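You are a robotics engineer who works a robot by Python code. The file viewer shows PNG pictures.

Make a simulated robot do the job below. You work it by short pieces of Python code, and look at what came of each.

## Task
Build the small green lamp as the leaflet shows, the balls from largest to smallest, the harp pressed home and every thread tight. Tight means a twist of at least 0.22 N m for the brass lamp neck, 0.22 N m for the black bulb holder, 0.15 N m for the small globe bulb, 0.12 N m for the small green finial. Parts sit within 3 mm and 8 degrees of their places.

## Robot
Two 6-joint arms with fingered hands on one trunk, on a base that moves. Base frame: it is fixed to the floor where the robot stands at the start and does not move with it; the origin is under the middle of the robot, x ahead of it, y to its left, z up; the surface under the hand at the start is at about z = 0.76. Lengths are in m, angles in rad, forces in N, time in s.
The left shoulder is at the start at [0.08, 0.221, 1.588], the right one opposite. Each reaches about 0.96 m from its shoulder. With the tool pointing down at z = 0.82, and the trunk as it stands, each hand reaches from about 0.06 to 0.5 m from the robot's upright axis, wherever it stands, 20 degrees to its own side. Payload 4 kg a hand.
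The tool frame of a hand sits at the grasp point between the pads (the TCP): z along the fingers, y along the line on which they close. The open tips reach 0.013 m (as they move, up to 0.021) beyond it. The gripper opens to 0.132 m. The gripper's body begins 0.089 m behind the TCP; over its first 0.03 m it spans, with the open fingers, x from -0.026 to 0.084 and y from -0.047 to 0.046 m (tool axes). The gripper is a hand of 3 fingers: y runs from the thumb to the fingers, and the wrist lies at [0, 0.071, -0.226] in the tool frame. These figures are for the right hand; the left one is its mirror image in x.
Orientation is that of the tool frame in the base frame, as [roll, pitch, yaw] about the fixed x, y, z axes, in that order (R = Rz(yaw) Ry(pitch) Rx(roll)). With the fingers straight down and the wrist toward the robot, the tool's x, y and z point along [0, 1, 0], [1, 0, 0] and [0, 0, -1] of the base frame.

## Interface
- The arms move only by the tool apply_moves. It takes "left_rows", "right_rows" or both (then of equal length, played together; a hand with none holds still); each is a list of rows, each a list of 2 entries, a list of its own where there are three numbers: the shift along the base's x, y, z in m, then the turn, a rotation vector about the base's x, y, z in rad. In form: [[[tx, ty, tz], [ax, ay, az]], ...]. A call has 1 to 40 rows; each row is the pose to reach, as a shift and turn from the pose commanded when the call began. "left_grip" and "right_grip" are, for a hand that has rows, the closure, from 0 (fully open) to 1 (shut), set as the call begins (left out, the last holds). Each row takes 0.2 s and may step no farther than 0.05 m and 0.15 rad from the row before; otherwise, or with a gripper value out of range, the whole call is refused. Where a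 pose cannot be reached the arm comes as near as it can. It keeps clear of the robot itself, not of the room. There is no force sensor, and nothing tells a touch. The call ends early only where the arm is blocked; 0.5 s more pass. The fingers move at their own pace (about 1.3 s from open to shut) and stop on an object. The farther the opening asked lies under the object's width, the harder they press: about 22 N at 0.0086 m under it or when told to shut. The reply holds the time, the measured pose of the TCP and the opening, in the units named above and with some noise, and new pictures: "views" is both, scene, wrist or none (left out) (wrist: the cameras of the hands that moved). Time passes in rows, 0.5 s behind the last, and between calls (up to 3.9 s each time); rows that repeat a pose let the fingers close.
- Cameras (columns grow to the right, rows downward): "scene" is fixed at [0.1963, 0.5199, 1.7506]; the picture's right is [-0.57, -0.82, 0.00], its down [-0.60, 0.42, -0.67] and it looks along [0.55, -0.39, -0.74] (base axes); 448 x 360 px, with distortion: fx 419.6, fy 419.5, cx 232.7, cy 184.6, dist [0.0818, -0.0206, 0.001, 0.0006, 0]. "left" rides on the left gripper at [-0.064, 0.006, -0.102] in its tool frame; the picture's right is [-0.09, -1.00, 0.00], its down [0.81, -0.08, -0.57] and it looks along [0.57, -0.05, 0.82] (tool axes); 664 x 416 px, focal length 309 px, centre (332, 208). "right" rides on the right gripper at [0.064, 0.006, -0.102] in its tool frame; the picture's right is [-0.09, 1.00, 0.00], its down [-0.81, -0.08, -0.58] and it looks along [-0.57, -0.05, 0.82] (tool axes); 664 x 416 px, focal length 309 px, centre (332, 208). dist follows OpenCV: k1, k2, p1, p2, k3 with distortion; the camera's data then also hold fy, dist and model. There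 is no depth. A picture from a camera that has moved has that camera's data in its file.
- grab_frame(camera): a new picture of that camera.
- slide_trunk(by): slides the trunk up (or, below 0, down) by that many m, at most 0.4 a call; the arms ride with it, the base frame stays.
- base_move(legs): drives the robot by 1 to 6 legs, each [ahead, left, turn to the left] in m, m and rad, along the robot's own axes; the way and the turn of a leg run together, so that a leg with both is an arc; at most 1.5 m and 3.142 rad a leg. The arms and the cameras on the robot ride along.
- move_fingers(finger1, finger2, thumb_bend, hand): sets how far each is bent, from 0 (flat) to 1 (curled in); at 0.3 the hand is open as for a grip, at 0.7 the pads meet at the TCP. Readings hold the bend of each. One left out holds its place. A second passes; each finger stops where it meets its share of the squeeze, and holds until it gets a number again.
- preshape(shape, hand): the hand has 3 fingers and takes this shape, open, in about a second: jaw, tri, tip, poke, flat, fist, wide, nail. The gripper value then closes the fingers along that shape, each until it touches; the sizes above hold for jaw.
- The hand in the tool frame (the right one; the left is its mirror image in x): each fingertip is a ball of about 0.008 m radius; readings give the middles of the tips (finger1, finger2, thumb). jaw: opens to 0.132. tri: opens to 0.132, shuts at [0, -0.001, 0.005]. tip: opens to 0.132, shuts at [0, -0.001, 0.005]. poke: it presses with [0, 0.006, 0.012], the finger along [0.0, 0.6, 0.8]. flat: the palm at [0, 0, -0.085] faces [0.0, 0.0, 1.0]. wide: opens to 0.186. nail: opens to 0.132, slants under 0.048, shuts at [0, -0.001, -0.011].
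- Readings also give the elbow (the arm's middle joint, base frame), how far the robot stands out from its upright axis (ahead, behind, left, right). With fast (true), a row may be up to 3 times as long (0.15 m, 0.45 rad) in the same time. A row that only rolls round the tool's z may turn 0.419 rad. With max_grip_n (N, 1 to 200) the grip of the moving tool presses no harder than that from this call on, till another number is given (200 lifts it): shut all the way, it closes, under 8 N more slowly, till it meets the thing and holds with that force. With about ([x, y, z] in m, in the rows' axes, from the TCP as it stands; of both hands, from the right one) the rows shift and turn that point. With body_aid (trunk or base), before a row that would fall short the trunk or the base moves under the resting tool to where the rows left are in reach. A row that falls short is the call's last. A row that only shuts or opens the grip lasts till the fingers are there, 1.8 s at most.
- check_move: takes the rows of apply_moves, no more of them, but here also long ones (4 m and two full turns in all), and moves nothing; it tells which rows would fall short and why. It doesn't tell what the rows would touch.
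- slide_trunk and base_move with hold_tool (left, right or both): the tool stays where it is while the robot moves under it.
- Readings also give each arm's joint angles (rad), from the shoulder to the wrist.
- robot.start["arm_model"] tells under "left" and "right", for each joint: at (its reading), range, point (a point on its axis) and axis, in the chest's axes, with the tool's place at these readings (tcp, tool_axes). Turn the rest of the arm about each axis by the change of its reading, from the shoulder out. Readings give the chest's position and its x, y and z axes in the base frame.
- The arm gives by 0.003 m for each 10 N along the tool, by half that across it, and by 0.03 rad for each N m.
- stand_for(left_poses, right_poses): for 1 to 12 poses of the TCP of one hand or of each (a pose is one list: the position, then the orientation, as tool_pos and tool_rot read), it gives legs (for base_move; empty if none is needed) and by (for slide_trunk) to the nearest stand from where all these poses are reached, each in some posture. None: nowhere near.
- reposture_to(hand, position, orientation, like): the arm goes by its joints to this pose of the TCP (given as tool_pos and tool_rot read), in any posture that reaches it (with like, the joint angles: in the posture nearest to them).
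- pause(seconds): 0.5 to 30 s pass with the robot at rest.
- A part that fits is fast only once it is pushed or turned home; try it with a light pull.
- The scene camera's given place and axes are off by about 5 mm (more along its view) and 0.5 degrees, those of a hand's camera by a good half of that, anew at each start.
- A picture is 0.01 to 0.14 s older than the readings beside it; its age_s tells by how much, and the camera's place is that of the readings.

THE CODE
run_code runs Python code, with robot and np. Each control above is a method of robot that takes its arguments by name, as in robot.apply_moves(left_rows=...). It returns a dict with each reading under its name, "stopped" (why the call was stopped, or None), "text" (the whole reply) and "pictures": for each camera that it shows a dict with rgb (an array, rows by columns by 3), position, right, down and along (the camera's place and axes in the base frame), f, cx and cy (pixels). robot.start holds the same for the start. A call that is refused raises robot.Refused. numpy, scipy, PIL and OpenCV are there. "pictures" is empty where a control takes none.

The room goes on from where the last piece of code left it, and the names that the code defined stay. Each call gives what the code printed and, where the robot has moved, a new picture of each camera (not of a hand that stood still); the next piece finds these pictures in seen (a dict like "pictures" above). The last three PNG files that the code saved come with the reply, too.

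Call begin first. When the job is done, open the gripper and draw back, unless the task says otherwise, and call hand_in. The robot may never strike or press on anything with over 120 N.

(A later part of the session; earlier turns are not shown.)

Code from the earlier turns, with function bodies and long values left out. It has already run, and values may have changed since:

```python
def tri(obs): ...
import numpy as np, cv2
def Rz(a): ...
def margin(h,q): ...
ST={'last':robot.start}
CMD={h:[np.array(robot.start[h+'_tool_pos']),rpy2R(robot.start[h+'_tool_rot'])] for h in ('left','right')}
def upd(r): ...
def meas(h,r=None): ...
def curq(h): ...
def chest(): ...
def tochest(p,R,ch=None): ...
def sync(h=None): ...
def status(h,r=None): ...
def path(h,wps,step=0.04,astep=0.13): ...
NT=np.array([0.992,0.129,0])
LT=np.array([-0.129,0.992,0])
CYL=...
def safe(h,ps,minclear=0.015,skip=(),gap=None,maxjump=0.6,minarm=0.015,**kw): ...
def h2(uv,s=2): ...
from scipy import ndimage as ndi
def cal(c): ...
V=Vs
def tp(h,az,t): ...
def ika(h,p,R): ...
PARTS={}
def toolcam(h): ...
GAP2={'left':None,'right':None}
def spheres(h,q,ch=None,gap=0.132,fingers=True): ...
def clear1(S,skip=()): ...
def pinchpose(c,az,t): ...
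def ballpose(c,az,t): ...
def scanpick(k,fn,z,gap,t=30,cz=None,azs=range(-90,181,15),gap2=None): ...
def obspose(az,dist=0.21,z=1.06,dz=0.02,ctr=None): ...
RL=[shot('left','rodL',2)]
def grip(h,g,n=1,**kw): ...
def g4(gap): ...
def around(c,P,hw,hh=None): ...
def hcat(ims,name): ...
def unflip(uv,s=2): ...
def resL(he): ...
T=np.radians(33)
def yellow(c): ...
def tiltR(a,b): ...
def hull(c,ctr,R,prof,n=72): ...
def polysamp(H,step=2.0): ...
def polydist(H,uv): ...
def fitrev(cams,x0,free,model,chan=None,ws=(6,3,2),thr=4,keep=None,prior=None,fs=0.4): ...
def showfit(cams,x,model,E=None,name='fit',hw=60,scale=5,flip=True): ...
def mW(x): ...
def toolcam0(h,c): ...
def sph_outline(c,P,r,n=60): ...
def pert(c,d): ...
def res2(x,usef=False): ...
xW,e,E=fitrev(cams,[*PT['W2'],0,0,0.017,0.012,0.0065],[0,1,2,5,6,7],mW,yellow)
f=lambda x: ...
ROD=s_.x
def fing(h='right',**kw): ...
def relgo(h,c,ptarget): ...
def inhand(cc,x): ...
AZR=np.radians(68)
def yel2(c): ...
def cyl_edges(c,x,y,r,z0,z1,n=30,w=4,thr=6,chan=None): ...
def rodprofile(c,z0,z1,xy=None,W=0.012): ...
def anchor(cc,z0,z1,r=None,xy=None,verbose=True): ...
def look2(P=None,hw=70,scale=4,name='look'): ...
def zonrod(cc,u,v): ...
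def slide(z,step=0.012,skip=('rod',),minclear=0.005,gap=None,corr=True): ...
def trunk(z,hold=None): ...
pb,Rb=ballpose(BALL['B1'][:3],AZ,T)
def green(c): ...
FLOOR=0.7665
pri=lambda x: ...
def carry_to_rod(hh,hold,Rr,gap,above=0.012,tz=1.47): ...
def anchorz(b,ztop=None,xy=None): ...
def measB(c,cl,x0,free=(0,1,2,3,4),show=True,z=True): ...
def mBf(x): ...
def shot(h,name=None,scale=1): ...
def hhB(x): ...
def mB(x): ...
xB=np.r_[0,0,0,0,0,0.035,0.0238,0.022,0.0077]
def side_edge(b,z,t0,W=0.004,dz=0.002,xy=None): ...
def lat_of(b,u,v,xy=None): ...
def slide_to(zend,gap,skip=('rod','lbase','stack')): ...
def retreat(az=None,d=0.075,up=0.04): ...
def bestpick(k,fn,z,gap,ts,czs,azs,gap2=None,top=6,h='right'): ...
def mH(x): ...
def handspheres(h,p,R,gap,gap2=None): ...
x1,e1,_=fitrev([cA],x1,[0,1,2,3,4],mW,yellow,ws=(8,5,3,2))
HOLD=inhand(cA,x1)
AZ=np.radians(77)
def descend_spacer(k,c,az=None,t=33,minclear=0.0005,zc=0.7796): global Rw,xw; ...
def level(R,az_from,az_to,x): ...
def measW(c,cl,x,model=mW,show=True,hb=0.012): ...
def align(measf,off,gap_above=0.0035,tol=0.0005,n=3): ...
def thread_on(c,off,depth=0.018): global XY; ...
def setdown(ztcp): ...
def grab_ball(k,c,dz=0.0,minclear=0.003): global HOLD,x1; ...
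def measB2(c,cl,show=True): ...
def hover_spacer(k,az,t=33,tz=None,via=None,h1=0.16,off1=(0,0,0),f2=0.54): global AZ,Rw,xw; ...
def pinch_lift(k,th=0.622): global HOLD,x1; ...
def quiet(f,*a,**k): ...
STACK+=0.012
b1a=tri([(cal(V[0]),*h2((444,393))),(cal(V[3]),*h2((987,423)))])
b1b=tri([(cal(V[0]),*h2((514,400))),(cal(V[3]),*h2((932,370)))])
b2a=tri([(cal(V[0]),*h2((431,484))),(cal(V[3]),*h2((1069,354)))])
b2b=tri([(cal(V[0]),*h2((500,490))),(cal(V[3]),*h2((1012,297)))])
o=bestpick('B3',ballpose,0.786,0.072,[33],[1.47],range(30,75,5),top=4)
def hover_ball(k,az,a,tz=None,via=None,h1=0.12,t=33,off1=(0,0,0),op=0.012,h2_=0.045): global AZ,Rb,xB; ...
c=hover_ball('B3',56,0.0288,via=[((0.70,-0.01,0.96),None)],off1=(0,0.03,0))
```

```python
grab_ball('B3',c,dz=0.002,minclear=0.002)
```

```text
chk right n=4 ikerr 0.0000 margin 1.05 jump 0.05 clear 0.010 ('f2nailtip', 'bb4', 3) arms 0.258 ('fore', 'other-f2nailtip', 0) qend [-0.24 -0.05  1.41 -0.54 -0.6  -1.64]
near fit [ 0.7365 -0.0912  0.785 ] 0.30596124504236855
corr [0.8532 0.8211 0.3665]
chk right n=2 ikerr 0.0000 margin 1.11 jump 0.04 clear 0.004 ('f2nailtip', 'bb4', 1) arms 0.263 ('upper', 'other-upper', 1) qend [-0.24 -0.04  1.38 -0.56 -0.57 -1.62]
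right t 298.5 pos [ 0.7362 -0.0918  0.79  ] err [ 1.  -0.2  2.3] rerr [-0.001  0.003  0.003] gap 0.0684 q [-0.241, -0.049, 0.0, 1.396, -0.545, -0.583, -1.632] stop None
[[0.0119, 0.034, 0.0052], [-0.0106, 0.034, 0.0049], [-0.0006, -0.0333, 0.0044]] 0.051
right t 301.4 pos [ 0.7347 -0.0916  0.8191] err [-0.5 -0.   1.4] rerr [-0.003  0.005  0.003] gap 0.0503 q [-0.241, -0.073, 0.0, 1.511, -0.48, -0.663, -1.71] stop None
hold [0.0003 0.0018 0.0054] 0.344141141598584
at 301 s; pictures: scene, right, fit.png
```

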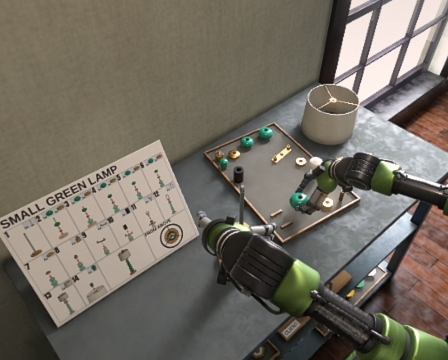

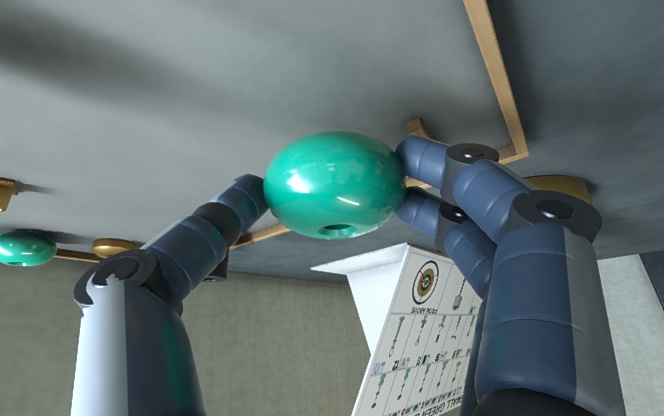

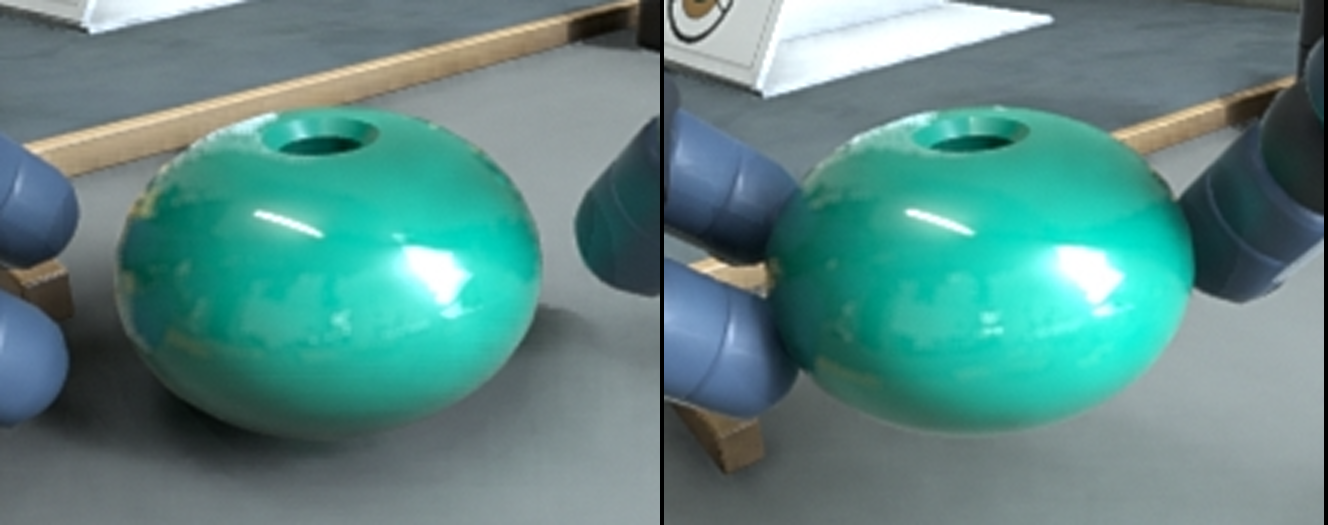

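```python
Rr=tp('right',AZR,T)
safe('right',path('right',[(CMD['right'][0]+[0,0.035,0.06],None,0.015)]),gap=0.052,minclear=0.005)
carry_to_rod(xB[7],HOLD[0],Rr,0.052)
c=shot('right'); cl=shot('left'); xf,off=measB2(c,cl,show=False)
xf,off,c=align(lambda c,cl:measB2(c,cl),off,gap_above=0.0055,tol=0.0007)
```

```text
chk right n=5 ikerr 0.0000 margin 0.91 jump 0.04 clear 0.026 ('hand', 'harpC', 0) arms 0.218 ('fore', 'other-f2nailtip', 4) qend [-0.33 -0.05  1.66 -0.48 -0.85 -1.7 ]
chk right n=7 ikerr 0.0000 margin 0.84 jump 0.09 clear 0.057 ('cam', 'harpC', 0) arms 0.219 ('fore', 'other-f2nailtip', 0) qend [-0.26  0.22  1.63 -0.17 -0.99 -2.13]
chk right n=13 ikerr 0.0000 margin 0.55 jump 0.07 clear 0.030 ('f1tip', 'rod', 12) arms 0.077 ('f1j2', 'other-f2tip', 12) qend [-0.71  0.3   1.87 -0.48 -1.42 -1.83]
right t 308.7 pos [0.7004 0.1433 1.0943] err [1.3 1.  1.2] rerr [-0.001  0.005  0.006] gap 0.0506 q [-0.709, 0.295, 0.0, 1.881, -0.476, -1.433, -1.836] stop None
  anchor right shift 2.27 width 9.60
  anchor left shift 0.37 width 10.60
  anchor z -0.10
  right only [-1.5571  0.7343 13.0083] 0.4561113528463281
  left edge -28.633319999741285
  depth corr -0.4 bottom offset mm [-1.6847  0.4459 13.1642]
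  anchor right shift -0.43 width 10.00
  anchor left shift 0.32 width 10.30
  anchor z 0.50
  right only [ 2.0206 -2.3811  5.4768] 0.3941943735871405
  left edge -29.233319999741305
  depth corr 0.1 bottom offset mm [ 2.0406 -2.3358  5.4524]
  anchor right shift -0.38 width 9.90
  anchor left shift 0.42 width 10.30
  anchor z 0.40
  right only [ 0.3417 -0.4807  6.0573] 0.33821262662297613
  left edge -29.533319999741313
  depth corr 0.1 bottom offset mm [ 0.3821 -0.3899  6.0084]
at 310 s; pictures: scene, right, fit.png
```

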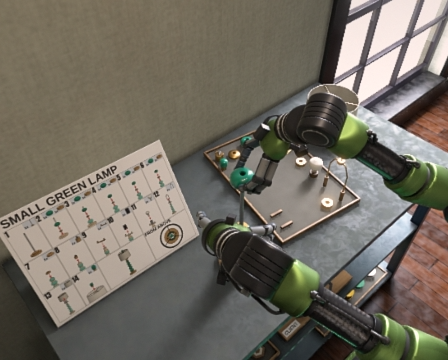

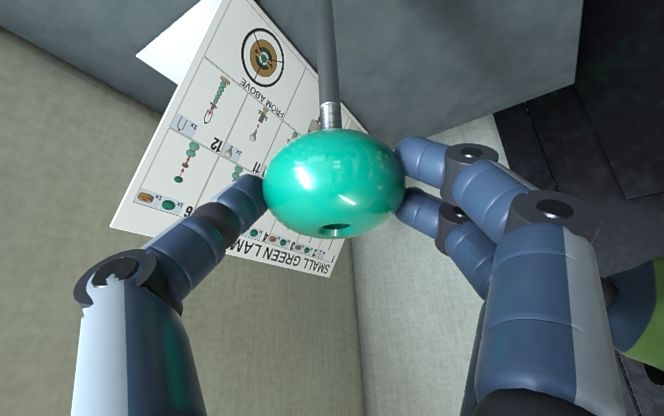

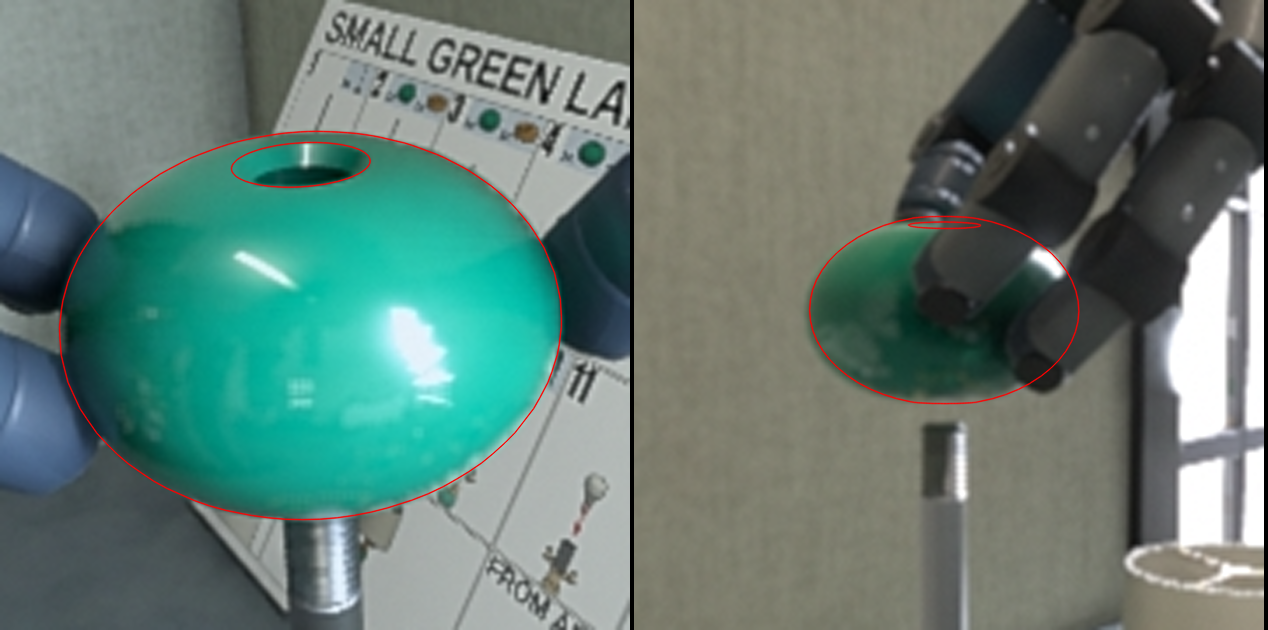

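```python
thread_on(c,off,depth=0.02)
dzh=(CMD['right'][1]@HOLD[0])[2]
quiet(slide_to,STACK+xB[7]-dzh+0.005,0.052,skip=('rod','lbase','stack','stack2')); setdown(STACK+xB[7]-dzh-0.0015); c=shot('right','a1')
grip('right',g4(0.072)); retreat()
STACK+=2*xB[7]; CYL['stack']=[ROD[0],ROD[1],0.035,STACK]; CYL.pop('stack2'); print(STACK); c=shot('right','a2')
for k in ['W3','W5']:
    o=bestpick(k,pinchpose,0.7790,0.042,[0,10,20,33],[1.53,1.47,1.40],range(-100,130,5),gap2=0.05,top=6)
```

```text
right t 311.9 pos [0.6982 0.1445 1.0773] err [-0.2 -0.1  2.9] rerr [-0.002  0.006  0.006] gap 0.0506 q [-0.714, 0.276, 0.0, 1.852, -0.483, -1.391, -1.81] stop None
right t 312.7 pos [0.6993 0.1447 1.0722] err [0.9 0.1 2.8] rerr [-0.001  0.005  0.006] gap 0.0506 q [-0.712, 0.272, 0.0, 1.841, -0.483, -1.377, -1.805] stop None
right t 313.7 pos [0.6988 0.1446 1.0617] err [ 0.4 -0.   2.3] rerr [-0.002  0.006  0.006] gap 0.0506 q [-0.714, 0.26, 0.0, 1.827, -0.487, -1.356, -1.791] stop None
right t 319.3 pos [0.6978 0.1445 0.931 ] err [0.4 0.  1.8] rerr [-0.002  0.004  0.006] gap 0.0506 q [-0.716, 0.182, 0.0, 1.543, -0.562, -1.04, -1.593] stop None
chk right n=7 ikerr 0.0000 margin 0.72 jump 0.08 clear 0.022 ('f1tip', 'stack2', 0) arms 0.058 ('fore', 'other-f2nailtip', 0) qend [-0.65  0.01  1.85 -0.48 -1.13 -1.73]
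0.9477521927853858
W3
  c13.1 az45 t0 thdist-rim2 m0.64 cz1.40 [-0.1  0.7  0.7 -0.7 -1.2 -1.7]
  c11.5 az40 t0 thdist-rim2 m0.57 cz1.40 [-0.1  0.7  0.6 -0.7 -1.2 -1.6]
  c10.0 az35 t0 thdist-rim2 m0.49 cz1.40 [-0.1  0.7  0.5 -0.7 -1.2 -1.5]
  c9.5 az50 t0 f1j1-bulb m0.69 cz1.40 [-0.1  0.6  0.7 -0.7 -1.1 -1.8]
  c8.7 az30 t0 thdist-rim2 m0.37 cz1.40 [-0.1  0.8  0.4 -0.7 -1.2 -1.4]
  c8.4 az35 t10 f1prox-bulb m0.81 cz1.40 [-0.   0.5  0.9 -0.7 -1.2 -1.5]
W5
  c4.6 az-35 t20 thnailtip-harpB m0.37 cz1.53 [-0.3  0.4  0.7 -0.4 -1.6 -0.1]
  c3.7 az-40 t20 thdist-rim3 m0.36 cz1.53 [-0.3  0.4  0.7 -0.4 -1.7 -0. ]
  c3.2 az-35 t33 thdist-rim3 m0.41 cz1.53 [-0.4  0.3  0.7 -0.6 -1.6  0.1]
at 322 s; pictures: scene, right, a1.png, a2.png
```

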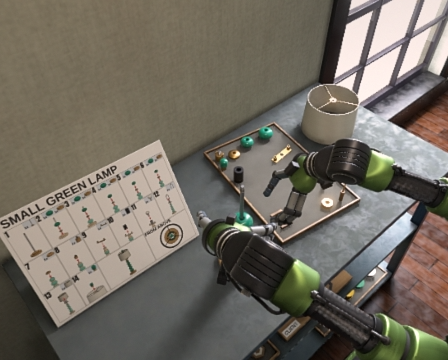

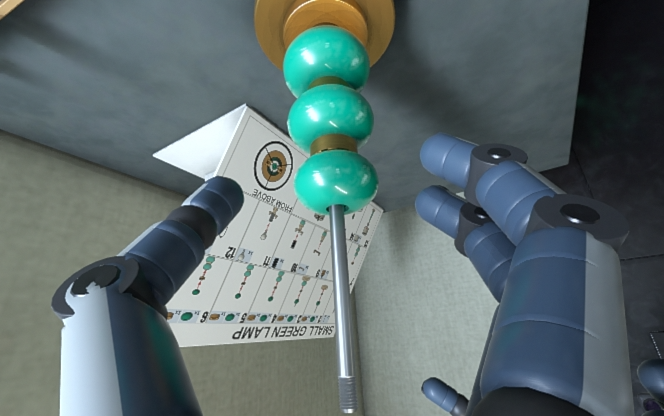

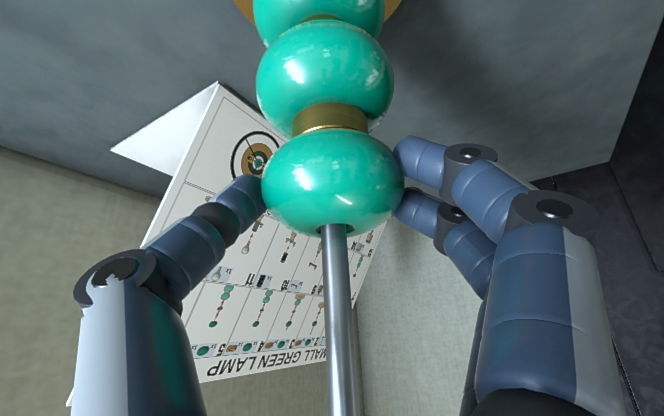

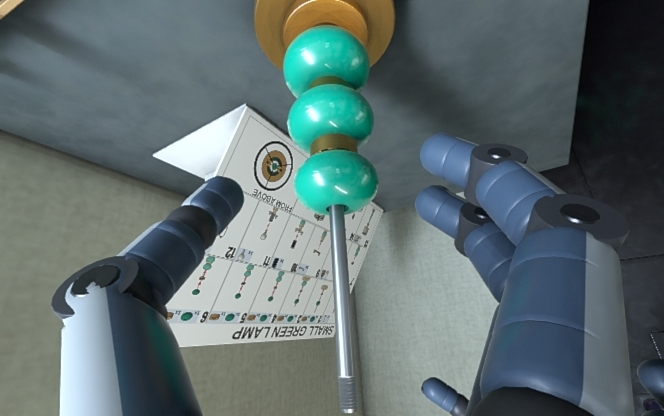

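```python
cs=[cal(c_) for c_ in V]
hA=tri([(cs[0],*h2((863,413))),(cs[2],*h2((989,417))),(cs[3],*h2((654,112)))]); hB=tri([(cs[0],*h2((849,567))),(cs[2],*h2((1108,509)))]); print(hA,hB)
hT=tri([(cs[0],*h2((950,510))),(cal(RL[2]),*unflip((935,549))),(cal(RL[1]),*unflip((990,567)))]); print(hT)
bu=tri([(cs[0],*h2((884,293))),(cs[2],*h2((916,340))),(cs[3],*h2((568,198)))]); print(bu)
hA=hA[0];hB=hB[0];hT=hT[0]
for k in ['harpA','harpB','harpC']: PARTS.pop(k)
PARTS['harpA']=[hA[0],hA[1],0.007,0.895]; PARTS['harpB']=[hB[0],hB[1],0.007,0.895]
for i,t in enumerate([0.15,0.32,0.68,0.85]): q=hA+(hB-hA)*t; PARTS['harpW%d'%i]=[q[0],q[1]-0.002,0.007,0.91,0.88]
PARTS['harpC']=[hT[0],hT[1],0.014,hT[2]+0.002,0.895]
PARTS['bulb'][:2]=bu[0][:2]
o=bestpick('W5',pinchpose,0.7790,0.042,[28,33],[1.53,1.50,1.47],range(-60,20,5),gap2=0.05,top=8)
```

```text
(array([ 0.7687, -0.2294,  0.8081]), [[0.3, 0.6], [0.5, -0.1], [-0.0, 1.3]]) (array([ 0.6975, -0.2274,  0.8105]), [[-0.1, 0.0], [0.0, -0.1]])
(array([ 0.7326, -0.2305,  0.9166]), [[-0.5, -0.8], [-0.3, -1.3], [-0.0, 1.4]])
(array([ 0.8228, -0.2316,  0.8206]), [[0.2, 1.0], [0.7, 0.3], [-0.8, 1.5]])
W5
  c5.9 az-25 t28 thnailtip-harpB m0.44 cz1.53 [-0.4  0.3  0.9 -0.6 -1.6 -0.1]
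  c5.8 az-30 t28 thdist-rim3 m0.41 cz1.53 [-0.4  0.3  0.8 -0.5 -1.6 -0. ]
  c5.7 az-25 t33 thnailtip-harpB m0.46 cz1.53 [-0.4  0.2  0.9 -0.6 -1.5 -0. ]
  c5.0 az-30 t33 thdist-rim3 m0.43 cz1.53 [-0.4  0.3  0.8 -0.6 -1.6  0.1]
  c4.6 az-20 t33 thdist-harpB m0.50 cz1.53 [-0.4  0.2  0.9 -0.7 -1.5 -0.1]
  c4.1 az-20 t28 thdist-harpB m0.47 cz1.53 [-0.4  0.2  0.9 -0.6 -1.5 -0.2]
  c4.0 az-35 t28 thdist-rim3 m0.39 cz1.53 [-0.4  0.3  0.8 -0.5 -1.6  0.1]
  c3.2 az-35 t33 thdist-rim3 m0.41 cz1.53 [-0.4  0.3  0.7 -0.6 -1.6  0.1]
at 322 s; pictures: none, as the robot has not moved
```

```python
AZ=np.radians(-26); pw,Rw=pinchpose([PARTS['W5'][0],PARTS['W5'][1],0.7788],AZ,T)
grip('right',g4(0.048),max_grip_n=10)
Rm=pinchpose([0,0,0],np.radians(5),T)[1]
safe('right',path('right',[((0.69,0.0,0.98),None),((0.72,-0.08,0.90),pinchpose([0,0,0],np.radians(30),T)[1])]))
trunk(1.52)
fing(finger1=0.585,thumb_bend=0.585,finger2=0.56); GAP2['right']=0.049
ps=path('right',[((0.715,-0.12,0.89),Rm),(pw+[0,0.02,0.07],Rw,0.015),(pw+[0,0,0.05],Rw,0.01)])
safe('right',ps,minclear=0.004)
c=shot('right'); cA=cal(c); x=xW.copy(); x[:3]=[PARTS['W5'][0],PARTS['W5'][1],0.7785]; x[3:5]=0
xw,e,_=fitrev([cA],x,[0,1],mW,yellow); print(xw[:3],e,'prior',PARTS['W5'][:2]); showfit([cA],xw,mW,hw=130,scale=3); status('right')
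```

```text
chk right n=9 ikerr 0.0000 margin 0.60 jump 0.14 clear 0.055 ('f2nailtip', 'stack', 0) arms 0.121 ('f2j1', 'other-f2nailtip', 0) qend [-0.46 -0.03  1.73 -0.71 -1.41 -1.05]
trunk [0.1809, -0.0672, 1.5191] None
{'finger1': 0.585, 'thumb_bend': 0.585, 'finger2': 0.56} [[0.0122, 0.0275, 0.0049], [-0.0124, 0.0329, 0.0052], [0.0002, -0.0287, 0.0031]] [0.58, 0.56, 0.57] 0.0435 None
chk right n=12 ikerr 0.0000 margin 0.19 jump 0.12 clear 0.005 ('thnailtip', 'harpB', 11) arms 0.160 ('fore', 'other-f2nailtip', 5) qend [-0.4   0.14  1.19 -0.64 -1.74 -0.13]
[ 0.7054 -0.1805  0.7785] 0.41762426416045173 prior [np.float64(0.706207249724151), np.float64(-0.18034990567153592)]
right t 331.4 pos [ 0.7069 -0.1818  0.8372] err [-1.2  0.5  1.4] rerr [-0.002 -0.005  0.001] gap 0.0438 q [-0.405, 0.122, 0.0, 1.215, -0.644, -1.749, -0.124] stop None
at 331 s; pictures: scene, right, left, fit.png
```

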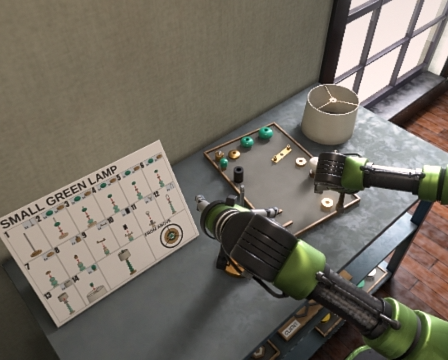

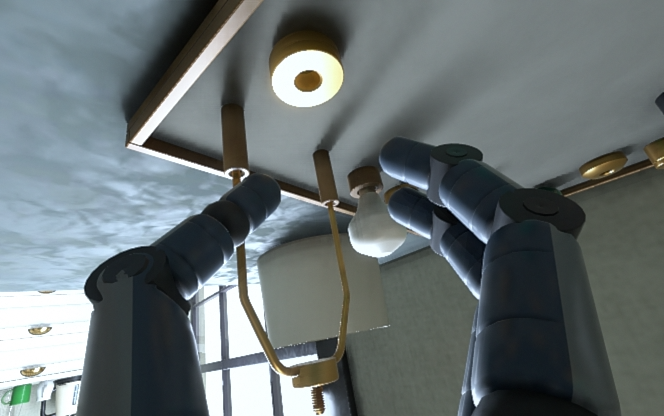

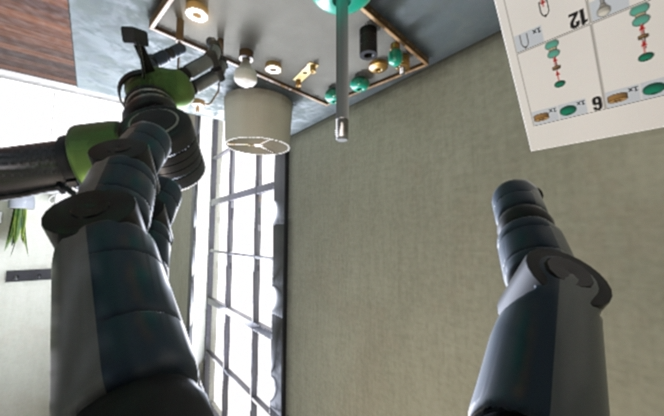

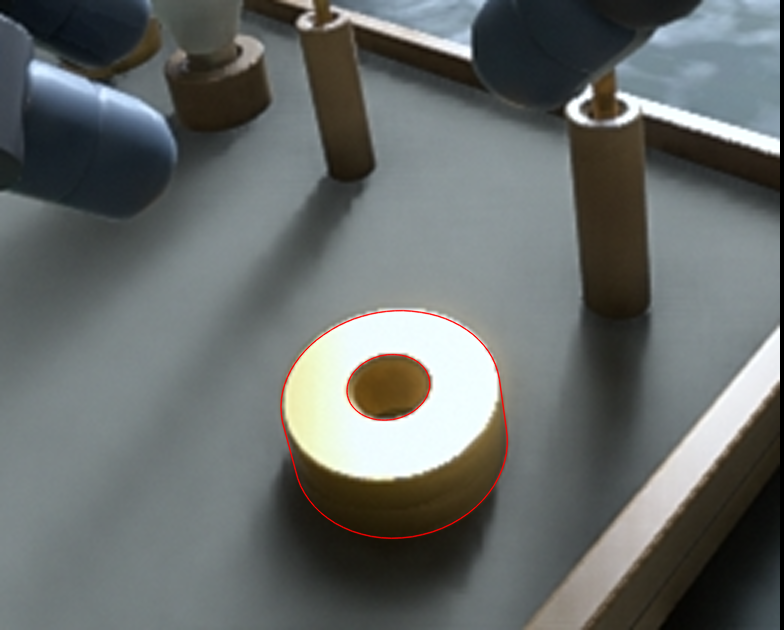

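```python
c=descend_spacer('W5',c,zc=0.7793); pinch_lift('W5')
```

```text
chk right n=4 ikerr 0.0000 margin 0.28 jump 0.06 clear 0.006 ('thnailtip', 'harpB', 3) arms 0.195 ('fore', 'other-f2nailtip', 0) qend [-0.4   0.19  0.99 -0.63 -1.63 -0.04]
W5 [ 0.7069 -0.1813  0.7785] 0.3936120164869692
corr [ 1.3239 -0.6309 -1.0885]
chk right n=4 ikerr 0.0000 margin 0.39 jump 0.05 clear 0.004 ('thj2', 'rim3', 3) arms 0.209 ('fore', 'other-f2nailtip', 0) qend [-0.4   0.22  0.91 -0.63 -1.58 -0.01]
right t 334.0 pos [ 0.7079 -0.1816  0.7855] err [-0.7  0.7  1.5] rerr [-0.003 -0.005  0.001] gap 0.0433 q [-0.405, 0.201, 0.0, 0.946, -0.634, -1.595, -0.01] stop None
spacer top - pinch centre [-1.1358  1.412   0.2817] 0.3772002721990475
{'finger1': 0.66, 'thumb_bend': 0.622} [[0.0122, 0.024, 0.0065], [-0.0124, 0.0329, 0.0052], [-0.0004, -0.0242, 0.0031]] [0.6, 0.56, 0.6] 0.0336 None
right t 336.9 pos [ 0.7081 -0.1829  0.8057] err [-0.5 -0.6  1.7] rerr [-0.002 -0.005 -0.   ] gap 0.0327 q [-0.405, 0.164, 0.0, 1.059, -0.635, -1.656, -0.056] stop None
[[ 0.0118  0.0216  0.007 ]
 [-0.0124  0.0329  0.0052]
 [ 0.0001 -0.024   0.0045]]
[ 0.7046 -0.1808  0.7981 -0.023  -0.0071] 0.15703804951039047
hold [ 0.0072 -0.0012  0.0042]
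at 337 s; pictures: scene, right, fit.png
```

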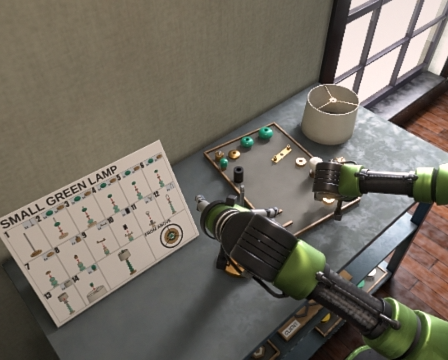

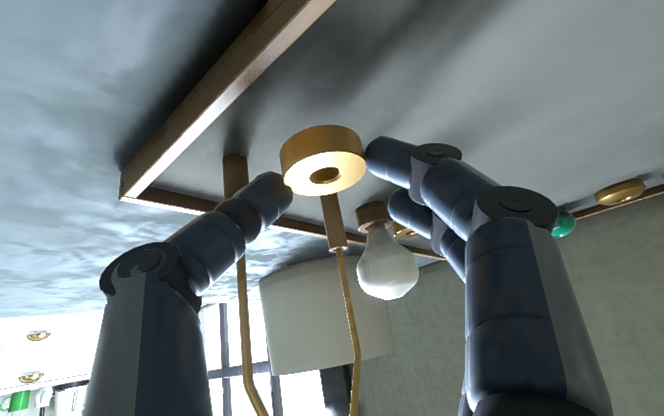

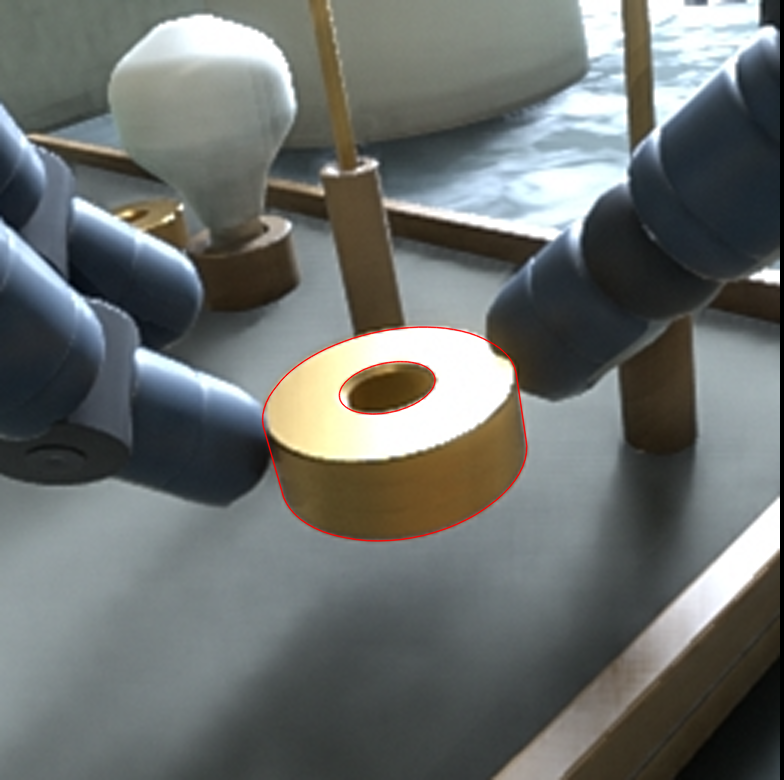

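```python
def anchor(cc,z0,z1,r=None,xy=None,verbose=True,lim=0.0018):
    xy=ROD[:2] if xy is None else xy; r=ROD[2] if r is None else r; d=dict(cc)
    ts,pf=rodprofile(d,z0,z1,xy,W=r+0.006)
    if cc['hand']=='left': g=np.abs(ndi.gaussian_filter1d(pf[:,0]/2+pf[:,1]/2-pf[:,2],5,order=1))
    else: g=np.linalg.norm(ndi.gaussian_filter1d(pf,2.5,axis=0,order=1),axis=1)
    k=int(round(2*r/0.0001)); mid=(ts[:-k]+ts[k:])/2
    sc=np.sqrt(g[:-k]*g[k:])*(np.abs(mid)<lim); i=sc.argmax()
    i0=i-6+g[max(i-6,0):i+7].argmax(); i1=i+k-6+g[i+k-6:i+k+7].argmax(); m=(ts[i0]+ts[i1])/2
    v=np.array(xy)-d['position'][:2]; v/=np.linalg.norm(v); s=np.array([v[1],-v[0],0])
    d['position']=d['position']-s*m
    if verbose: print('  anchor',cc['hand'],'shift %.2f width %.2f'%(m*1000,(ts[i1]-ts[i0])*1000))
    return d
Rr=level(CMD['right'][1],AZ,AZR,x1)
safe('right',path('right',[(pw+[0,0.003,0.05],Rw,0.01),(pw+[0,0.02,0.07],Rw,0.015),((0.715,-0.12,0.89),Rm)]),gap=0.034,minclear=0.004)
carry_to_rod(0.012,HOLD[0],Rr,0.034)
c=shot('right'); cl=shot('left'); xf,off=measW(c,cl,xW,show=False)
xf,off,c=align(lambda c,cl:measW(c,cl,xW),off,gap_above=0.0045)
```

```text
chk right n=11 ikerr 0.0000 margin 0.20 jump 0.09 clear 0.010 ('thdist', 'harpB', 0) arms 0.159 ('fore', 'other-f2nailtip', 8) qend [-0.48  0.02  1.49 -0.76 -1.58 -0.6 ]
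chk right n=10 ikerr 0.0000 margin 0.40 jump 0.16 clear 0.053 ('thj1', 'harpW3', 0) arms 0.161 ('fore', 'other-f2nailtip', 0) qend [-0.28  0.25  1.47 -0.28 -1.04 -1.86]
trunk [0.1815, -0.0682, 1.4705] None
chk right n=14 ikerr 0.0000 margin 0.38 jump 0.08 clear 0.023 ('thnailtip', 'rod', 13) arms 0.074 ('f2nailtip', 'other-thtip', 13) qend [-0.72  0.36  1.79 -0.5  -1.59 -1.63]
right t 346.9 pos [0.7013 0.1489 1.0893] err [ 0.7 -0.  -0.3] rerr [-0.006  0.004  0.002] gap 0.0316 q [-0.721, 0.358, 0.0, 1.805, -0.504, -1.599, -1.639] stop None
  anchor right shift 0.02 width 9.90
  anchor left shift 1.07 width 10.60
  anchor z 1.30
  right only [-1.4641  1.1734 22.7475] [-0.0189 -0.0127] 0.152616197936851
  left edges -17.000000000000032 17.899999999999963
  depth corr -0.3 bottom offset mm [-1.451   0.7196 10.9102]
  anchor right shift -0.38 width 9.70
  anchor left shift 1.07 width 10.40
  anchor z 2.00
  right only [-0.3066  0.896  16.5068] [-0.0196 -0.0138] 0.1298743722712743
  left edges -17.000000000000032 17.399999999999967
  depth corr -0.7 bottom offset mm [-0.4616  0.1375  4.8759]
at 348 s; pictures: scene, right, left, fit.png
```

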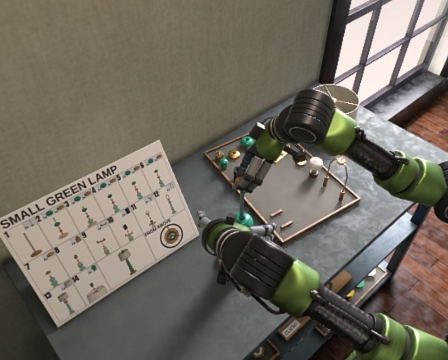

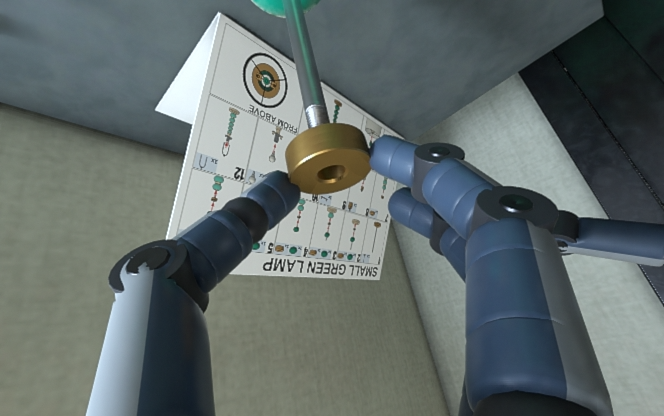

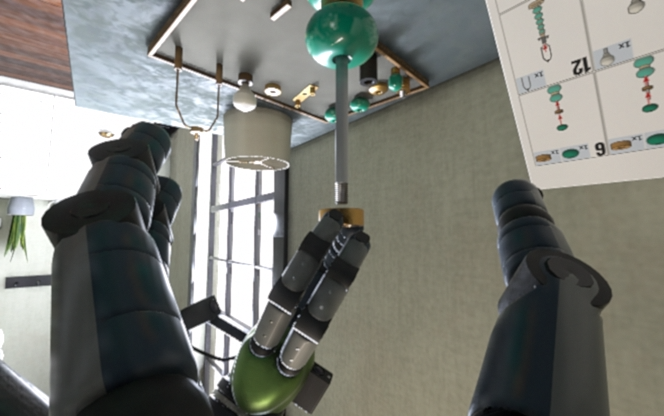

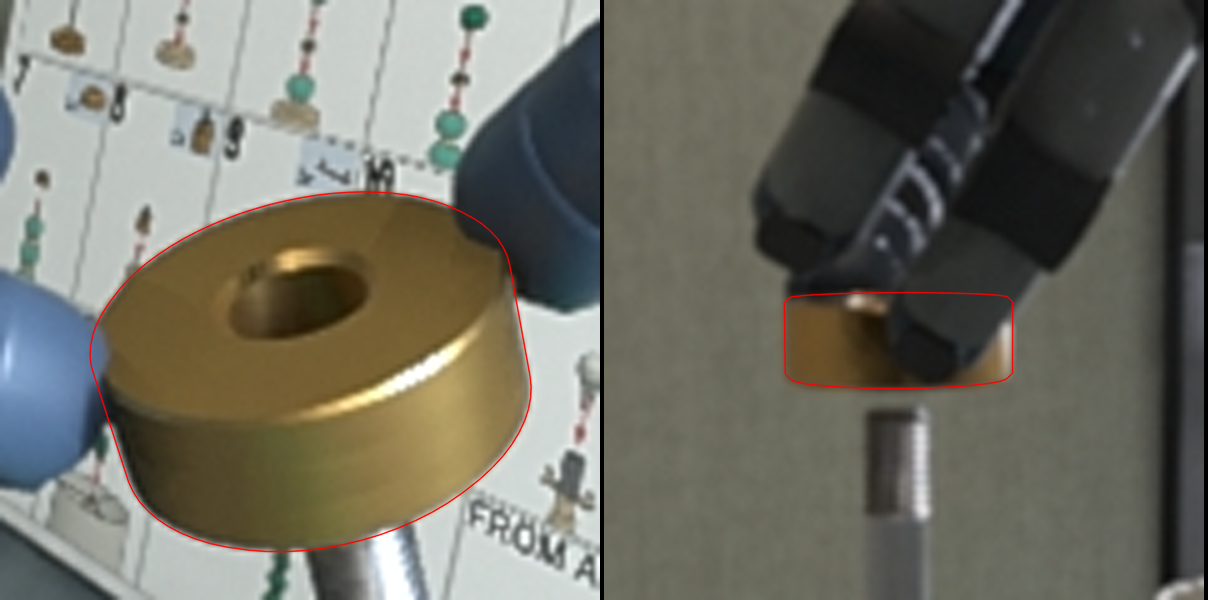

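```python
thread_on(c,off)
dzh=(CMD['right'][1]@HOLD[0])[2]
quiet(slide_to,STACK+0.012-dzh+0.005,0.034); setdown(STACK+0.012-dzh-0.001)
fing(finger1=0.54,thumb_bend=0.55,finger2=0.54); retreat(); GAP2['right']=None
STACK+=0.012; CYL['stack2']=[ROD[0],ROD[1],0.017,STACK]; c=shot('right','a2')
PARTS['B4'][:3]=[1.0632,-0.2182,0.026]; PARTS['B5'][:3]=[1.0605,-0.1366,0.023]
for k,z,g in [('B4',0.783,0.062),('B5',0.7815,0.056)]:
    o=bestpick(k,ballpose,z,g,[0,10,15,20,25],[1.30,1.22,1.14],range(-20,140,10),top=6)
    o=bestpick(k,pinchpose,z,g,[33,40],[1.30,1.22,1.14],range(-20,140,10),top=4)
```

```text
right t 349.4 pos [0.7025 0.1483 1.0731] err [ 0.   0.3 -0.2] rerr [-0.006  0.004  0.004] gap 0.0316 q [-0.716, 0.339, 0.0, 1.78, -0.501, -1.559, -1.621] stop None
right t 350.1 pos [0.7027 0.1483 1.0673] err [ 0.2  0.3 -1. ] rerr [-0.006  0.004  0.004] gap 0.0316 q [-0.717, 0.333, 0.0, 1.772, -0.501, -1.548, -1.614] stop None
right t 351.1 pos [0.7029 0.1483 1.0596] err [ 0.4  0.3 -0.7] rerr [-0.004  0.002  0.004] gap 0.0316 q [-0.717, 0.326, 0.0, 1.759, -0.503, -1.529, -1.604] stop None
right t 355.0 pos [0.7023 0.1473 0.9662] err [-0.3  0.  -0.7] rerr [-0.004  0.002  0.004] gap 0.0316 q [-0.716, 0.257, 0.0, 1.576, -0.52, -1.307, -1.482] stop None
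{'finger1': 0.54, 'thumb_bend': 0.55, 'finger2': 0.54} [[0.0126, 0.0339, 0.0057], [-0.0119, 0.0339, 0.0051], [-0.0006, -0.0347, 0.0036]] [0.54, 0.54, 0.55] 0.0535 None
chk right n=7 ikerr 0.0000 margin 0.59 jump 0.07 clear 0.013 ('f2tip', 'rod', 3) arms 0.071 ('f2j1', 'other-f2nailtip', 4) qend [-0.65  0.11  1.89 -0.47 -1.42 -1.61]
B4
  c8.8 az20 t25 f2j2-B5 m0.73 cz1.14 [-0.   1.   0.8 -0.6 -1.3 -1.6]
  c7.6 az20 t20 f2j2-B5 m0.61 cz1.14 [-0.   1.1  0.6 -0.6 -1.3 -1.6]
  c6.3 az20 t15 f2j2-B5 m0.18 cz1.14 [-0.   1.3  0.2 -0.7 -1.2 -1.5]
  c5.9 az10 t25 f2j2-B5 m0.65 cz1.14 [-0.   1.   0.7 -0.7 -1.4 -1.4]
  c5.6 az0 t25 f2j2-B5 m0.50 cz1.14 [-0.1  1.1  0.5 -0.8 -1.4 -1.2]
  c5.3 az10 t20 f2j2-B5 m0.45 cz1.14 [-0.   1.1  0.5 -0.7 -1.3 -1.4]
B4
  c11.1 az20 t33 f2dist-B5 m0.67 cz1.14 [-0.   0.9  0.9 -0.6 -1.3 -1.3]
  c10.3 az20 t40 thnailtip-rim1 m0.81 cz1.22 [-0.   0.8  0.8 -0.6 -1.1 -1.2]
  c8.0 az10 t40 f1j2-B5 m0.73 cz1.22 [-0.   0.8  0.8 -0.7 -1.2 -1. ]
  c7.0 az10 t33 f1j2-B5 m0.59 cz1.14 [-0.   1.   0.8 -0.7 -1.4 -1.2]
B5
  c4.1 az40 t25 thnailtip-rim1 m0.79 cz1.14 [-0.1  1.   0.8 -0.5 -1.1 -1.8]
  c4.0 az40 t20 f2tip-cap m0.63 cz1.14 [-0.1  1.   0.7 -0.5 -1.1 -1.8]
  c3.9 az40 t15 f2tip-cap m0.37 cz1.14 [-0.1  1.2  0.4 -0.6 -1.1 -1.8]
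  c3.6 az30 t25 f2tip-cap m0.74 cz1.14 [-0.1  1.   0.8 -0.6 -1.2 -1.6]
  c3.4 az30 t20 f2tip-cap m0.55 cz1.14 [-0.1  1.1  0.6 -0.6 -1.2 -1.6]
B5
  c6.3 az-10 t40 f1j2-cap m0.25 cz1.14 [-0.2  1.2  0.3 -0.8 -1.5 -0.5]
  c4.0 az0 t33 f1dist-cap m0.26 cz1.14 [-0.2  1.2  0.3 -0.8 -1.4 -0.7]
  c3.2 az0 t40 f1dist-cap m0.52 cz1.14 [-0.2  1.   0.7 -0.8 -1.5 -0.8]
at 358 s; pictures: scene, right, a2.png
```

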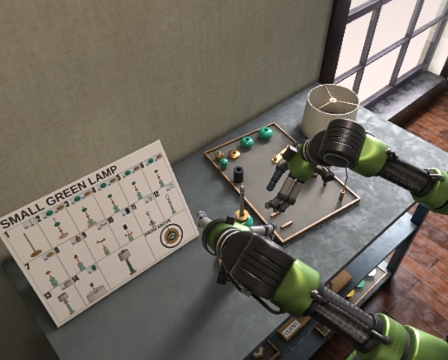

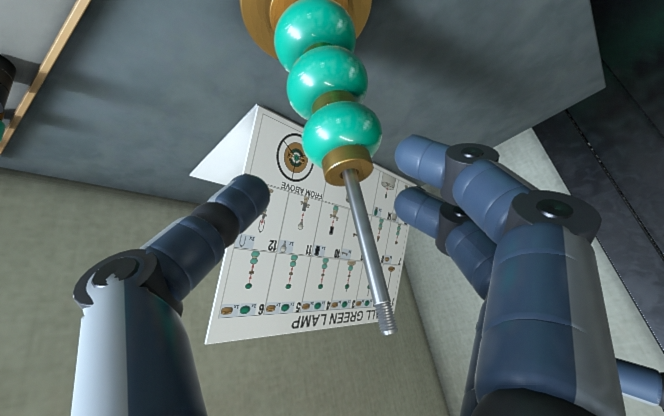

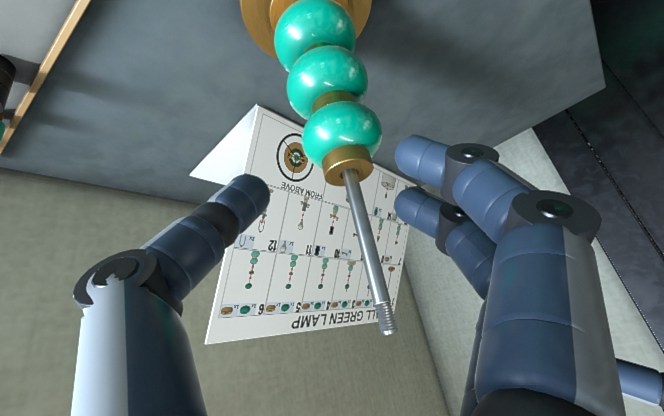

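```python
def stand(n,l,rot,z):
    c=NT*n+LT*l; return (np.array([c[0],c[1],z]),Rz(0.129+rot))
def bestpick2(k,fn,z,gap,ts,stands,azs,gap2=None,top=4,h='right',skip=()):
    out=[]; GAP2[h]=gap2
    for t in ts:
        for az in azs:
            p,R=fn([PARTS[k][0],PARTS[k][1],z],np.radians(az),np.radians(t))
            cl=min([clear1(handspheres(h,p+[0,0,dz],R,gap,gap2),skip=(k,'floor')+tuple(skip)) for dz in (0,0.03,0.06)])
            if cl[0]<0.002: continue
            best=(0,None,None)
            for st in stands:
                ch=stand(*st)
                for q in ika(h,*tochest(p,R,ch)):
                    ca=clear1([s_ for s_ in spheres(h,q,ch) if s_[2] in('upper','fore')])[0]
                    if ca>0.015 and margin(h,q)>best[0]: best=(margin(h,q),st,q,ca)
            if best[0]>0.15: out.append((cl[0],az,t,cl[1],cl[2],best))
    GAP2[h]=None; out.sort(key=lambda o:-o[0]); print(k)
    for o in out[:top]: print('  c%.1f az%d t%d %s-%s m%.2f'%(o[0]*1000,o[1],o[2],o[3],o[4],o[5][0]),o[5][1],np.round(o[5][2],1),'arm %.3f'%o[5][3])
    return out
S1=[(0.15,-0.08,0.6,z) for z in (1.36,1.28,1.22)]
PARTS['neck']=[1.0585,-0.0182,0.014,0.803]; PARTS['fin']=[1.012,-0.005,0.012,0.808]; PARTS['cap'][2]=0.0205
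bestpick2('B4',ballpose,0.783,0.062,[0,15],S1,range(-20,160,10))
bestpick2('B5',ballpose,0.7815,0.056,[0,12],S1,range(-20,160,10),skip=('B4',))
bestpick2('cap',ballpose,0.779,0.05,[0],S1,range(-20,160,10),skip=('B4','B5'))
bestpick2('neck',ballpose,0.783,0.038,[0,15],S1,range(-20,160,10),skip=('B4','B5','cap'))
bestpick2('fin',ballpose,0.792,0.034,[0,15],S1,range(-20,160,10),skip=('B4','B5','cap','neck','hol'))
bestpick2('hol',ballpose,0.80,0.044,[0],S1,range(-20,160,10),skip=('B4','B5','cap','neck'));
```

```text
B4
  c6.4 az150 t0 thtip-rim1 m0.61 (0.15, -0.08, 0.6, 1.22) [ 0.9  1.   0.6  0.7 -1.4  1.9] arm 0.047
  c6.3 az20 t15 f2j2-B5 m0.81 (0.15, -0.08, 0.6, 1.28) [ 0.7  0.7  0.9 -0.6 -1.2 -1.7] arm 0.044
  c5.8 az0 t15 f1j2-B5 m0.63 (0.15, -0.08, 0.6, 1.28) [ 0.7  0.8  0.7 -0.7 -1.4 -1.4] arm 0.071
  c5.2 az30 t0 f2j2-B5 m0.68 (0.15, -0.08, 0.6, 1.22) [ 0.7  0.9  0.7 -0.6 -1.3 -2. ] arm 0.047
B5
  c11.3 az150 t0 thtip-rim1 m0.67 (0.15, -0.08, 0.6, 1.22) [ 0.8  0.9  0.8  0.6 -1.3  2. ] arm 0.035
  c6.1 az140 t0 thtip-rim1 m0.73 (0.15, -0.08, 0.6, 1.22) [ 0.8  0.9  0.9  0.6 -1.3  2.2] arm 0.025
  c4.3 az20 t12 f2dist-cap m0.72 (0.15, -0.08, 0.6, 1.28) [ 0.6  0.8  0.8 -0.7 -1.3 -1.6] arm 0.083
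  c3.3 az40 t12 f2tip-cap m0.89 (0.15, -0.08, 0.6, 1.28) [ 0.6  0.7  0.9 -0.5 -1.1 -2. ] arm 0.061
cap
  c14.9 az110 t0 thdist-rim1 m0.21 (0.15, -0.08, 0.6, 1.36) [ 0.6  0.8  0.5  0.2 -0.7  2.8] arm 0.130
  c14.6 az70 t0 thdist-rim1 m0.52 (0.15, -0.08, 0.6, 1.28) [ 0.5  0.7  0.9 -0.4 -1.  -2.5] arm 0.093
  c13.2 az80 t0 thdist-rim1 m0.43 (0.15, -0.08, 0.6, 1.36) [ 0.5  0.8  0.5 -0.4 -0.7 -2.6] arm 0.144
  c12.3 az120 t0 thj2-neck m0.45 (0.15, -0.08, 0.6, 1.36) [ 0.6  0.8  0.5  0.4 -0.7  2.5] arm 0.132
neck
fin
  c6.9 az0 t0 f1tip-rim0 m0.28 (0.15, -0.08, 0.6, 1.22) [ 0.4  1.1  0.3 -0.7 -1.7 -1.2] arm 0.096
  c5.6 az-20 t15 f2nailtip-rim0 m0.30 (0.15, -0.08, 0.6, 1.28) [0.3 1.  0.3 2.5 1.7 2.4] arm 0.077
  c5.4 az-10 t15 f1tip-rim0 m0.30 (0.15, -0.08, 0.6, 1.28) [0.3 0.9 0.6 2.4 1.7 2.2] arm 0.084
  c4.6 az10 t0 f1nailtip-rim0 m0.30 (0.15, -0.08, 0.6, 1.22) [0.4 1.  0.6 2.4 1.7 1.7] arm 0.096
hol
  c13.5 az90 t0 thj2-fin m0.21 (0.15, -0.08, 0.6, 1.36) [ 0.4  0.4  1.2 -0.2 -1.  -2.8] arm 0.123
  c11.2 az120 t0 thnailtip-rim0 m0.21 (0.15, -0.08, 0.6, 1.36) [ 0.5  0.4  1.2  0.2 -1.   2.8] arm 0.106
  c11.0 az80 t0 f2nailtip-rim0 m0.44 (0.15, -0.08, 0.6, 1.36) [ 0.4  0.4  1.2 -0.4 -1.1 -2.6] arm 0.125
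  c9.7 az130 t0 thnailtip-rim0 m0.43 (0.15, -0.08, 0.6, 1.36) [ 0.5  0.4  1.2  0.4 -1.1  2.6] arm 0.101
at 358 s; pictures: none, as the robot has not moved
```

```python
def azrange(h,p,t,ch,azs=range(-180,180,10),mm=0.08,fn=None):
    out={}
    for az in azs:
        R=tp(h,np.radians(az),np.radians(t))
        for q in ika(h,*tochest(p,R,ch)):
            if margin(h,q)>mm: out.setdefault(('q6-' if q[4]<0 else 'q6+')+('q7-' if q[5]<0 else 'q7+'),[]).append(az)
    return {k:v for k,v in out.items()}
def fmt(d): return {k:'%d..%d(%d)'%(v[0],v[-1],len(v)) for k,v in d.items()}
for st in [(0.16,-0.08,0.6,1.47),(0.16,-0.08,0.6,1.55),(0.16,-0.08,0.6,1.587)]:
    ch=stand(*st); print(st)
    for z,t in [(1.09,15),(0.98,15),(1.09,0)]: print('  ',z,t,fmt(azrange('right',(ROD[0],ROD[1],z),t,ch)))
    p,R=obspose(-45,0.23); print('   left',[(np.round(q,2),round(margin('left',q),2)) for q in ika('left',*tochest(p,R,ch))])
print(curq('left'),curq('right'))
```

```text
(0.16, -0.08, 0.6, 1.47)
   1.09 15 {'q6-q7+': '-180..170(3)', 'q6+q7-': '-180..170(5)', 'q6-q7-': '60..120(7)', 'q6+q7+': '60..80(3)'}
   0.98 15 {'q6-q7+': '-180..170(6)', 'q6+q7-': '-180..170(7)', 'q6-q7-': '40..120(9)', 'q6+q7+': '40..80(5)'}
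   1.09 0 {'q6-q7+': '-180..170(5)', 'q6+q7-': '-180..170(3)', 'q6-q7-': '80..110(4)', 'q6+q7+': '80..100(3)'}
   left [(array([-0.36,  0.07,  1.91,  0.4 , -0.94, -2.53]), np.float64(0.47)), (array([-0.36,  0.07,  1.91, -2.74,  0.94,  0.61]), np.float64(0.12))]
(0.16, -0.08, 0.6, 1.55)
   1.09 15 {'q6-q7+': '-180..170(6)', 'q6+q7-': '-180..170(7)', 'q6-q7-': '40..120(9)', 'q6+q7+': '40..80(5)'}
   0.98 15 {'q6-q7+': '-180..170(9)', 'q6+q7-': '-180..170(9)', 'q6-q7-': '20..120(11)', 'q6+q7+': '20..90(8)'}
   1.09 0 {'q6-q7+': '-180..170(7)', 'q6+q7-': '-180..170(5)', 'q6-q7-': '60..120(7)', 'q6+q7+': '60..100(5)'}
   left [(array([-0.36,  0.03,  1.72,  0.49, -0.74, -2.66]), np.float64(0.34)), (array([-0.36,  0.03,  1.72, -2.66,  0.74,  0.48]), np.float64(0.21))]
(0.16, -0.08, 0.6, 1.587)
   1.09 15 {'q6-q7+': '-180..170(7)', 'q6+q7-': '-180..170(8)', 'q6-q7-': '40..120(9)', 'q6+q7+': '40..80(5)'}
   0.98 15 {'q6-q7+': '-180..170(10)', 'q6+q7-': '-180..170(10)', 'q6-q7-': '10..110(11)', 'q6+q7+': '10..90(9)'}
   1.09 0 {'q6-q7+': '-180..170(8)', 'q6+q7-': '-180..170(6)', 'q6-q7-': '50..120(8)', 'q6+q7+': '50..100(6)'}
   left [(array([-0.36,  0.03,  1.62,  0.55, -0.64, -2.74]), np.float64(0.26)), (array([-0.36,  0.03,  1.62, -2.59,  0.64,  0.4 ]), np.float64(0.27))]
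[ 0.449 -0.311  2.3    0.585 -1.033 -2.719] [-0.653  0.098  1.901 -0.473 -1.426 -1.613]
at 358 s; pictures: none, as the robot has not moved
```

```python
def drive(n,l,rot,hold='both'):
    x,y,th=ST['last']['robot x, y, heading']; tgt=NT*n+LT*l; d=Rz(-th)@(tgt-np.array([x,y,0])); dth=0.129+rot-th
    # an arc whose chord is d
    d2=Rz(-dth/2)@d*(1 if abs(dth)<1e-6 else (dth/2)/np.sin(dth/2))
    kw={} if hold is None else {'hold_tool':hold}
    r=upd(robot.base_move(legs=[[float(d2[0]),float(d2[1]),float(dth)]],**kw)); sync(); print('base',r['robot x, y, heading'],'target',tgt[:2],0.129+rot,r['stopped'],r['stands out']); return r
safe('right',path('right',[((0.76,-0.06,1.02),tp('right',np.radians(70),np.radians(20)))]))
b4=(meas('left')[0],meas('right')[0])
r=drive(0.16,-0.08,0.6); print(meas('left')[0]-b4[0],meas('right')[0]-b4[1]); status('left'); status('right')
```

```text
chk right n=5 ikerr 0.0000 margin 0.61 jump 0.14 clear 0.058 ('f2nailtip', 'rod', 0) arms 0.108 ('f2j1', 'other-f2nailtip', 0) qend [-0.29  0.17  1.88 -0.27 -1.33 -2.28]
base [0.1671, -0.0606, 0.73] target [ 0.169  -0.0587] 0.729 None [0.608, 0.29, 0.313, 0.471]
[ 0.0012 -0.0014  0.0003] [-0.0004 -0.0017 -0.0007]
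left t 365.1 pos [0.619  0.2187 1.0658] err [0. 0. 0.] rerr [0. 0. 0.] gap 0.1317 q [-0.374, 0.054, 0.0, 1.948, 0.374, -0.953, -2.503] stop None
right t 365.1 pos [ 0.7602 -0.0625  1.0187] err [0. 0. 0.] rerr [0. 0. 0.] gap 0.0541 q [0.525, -0.15, 0.0, 2.244, -0.117, -1.332, -2.485] stop None
at 365 s; pictures: scene, right
```

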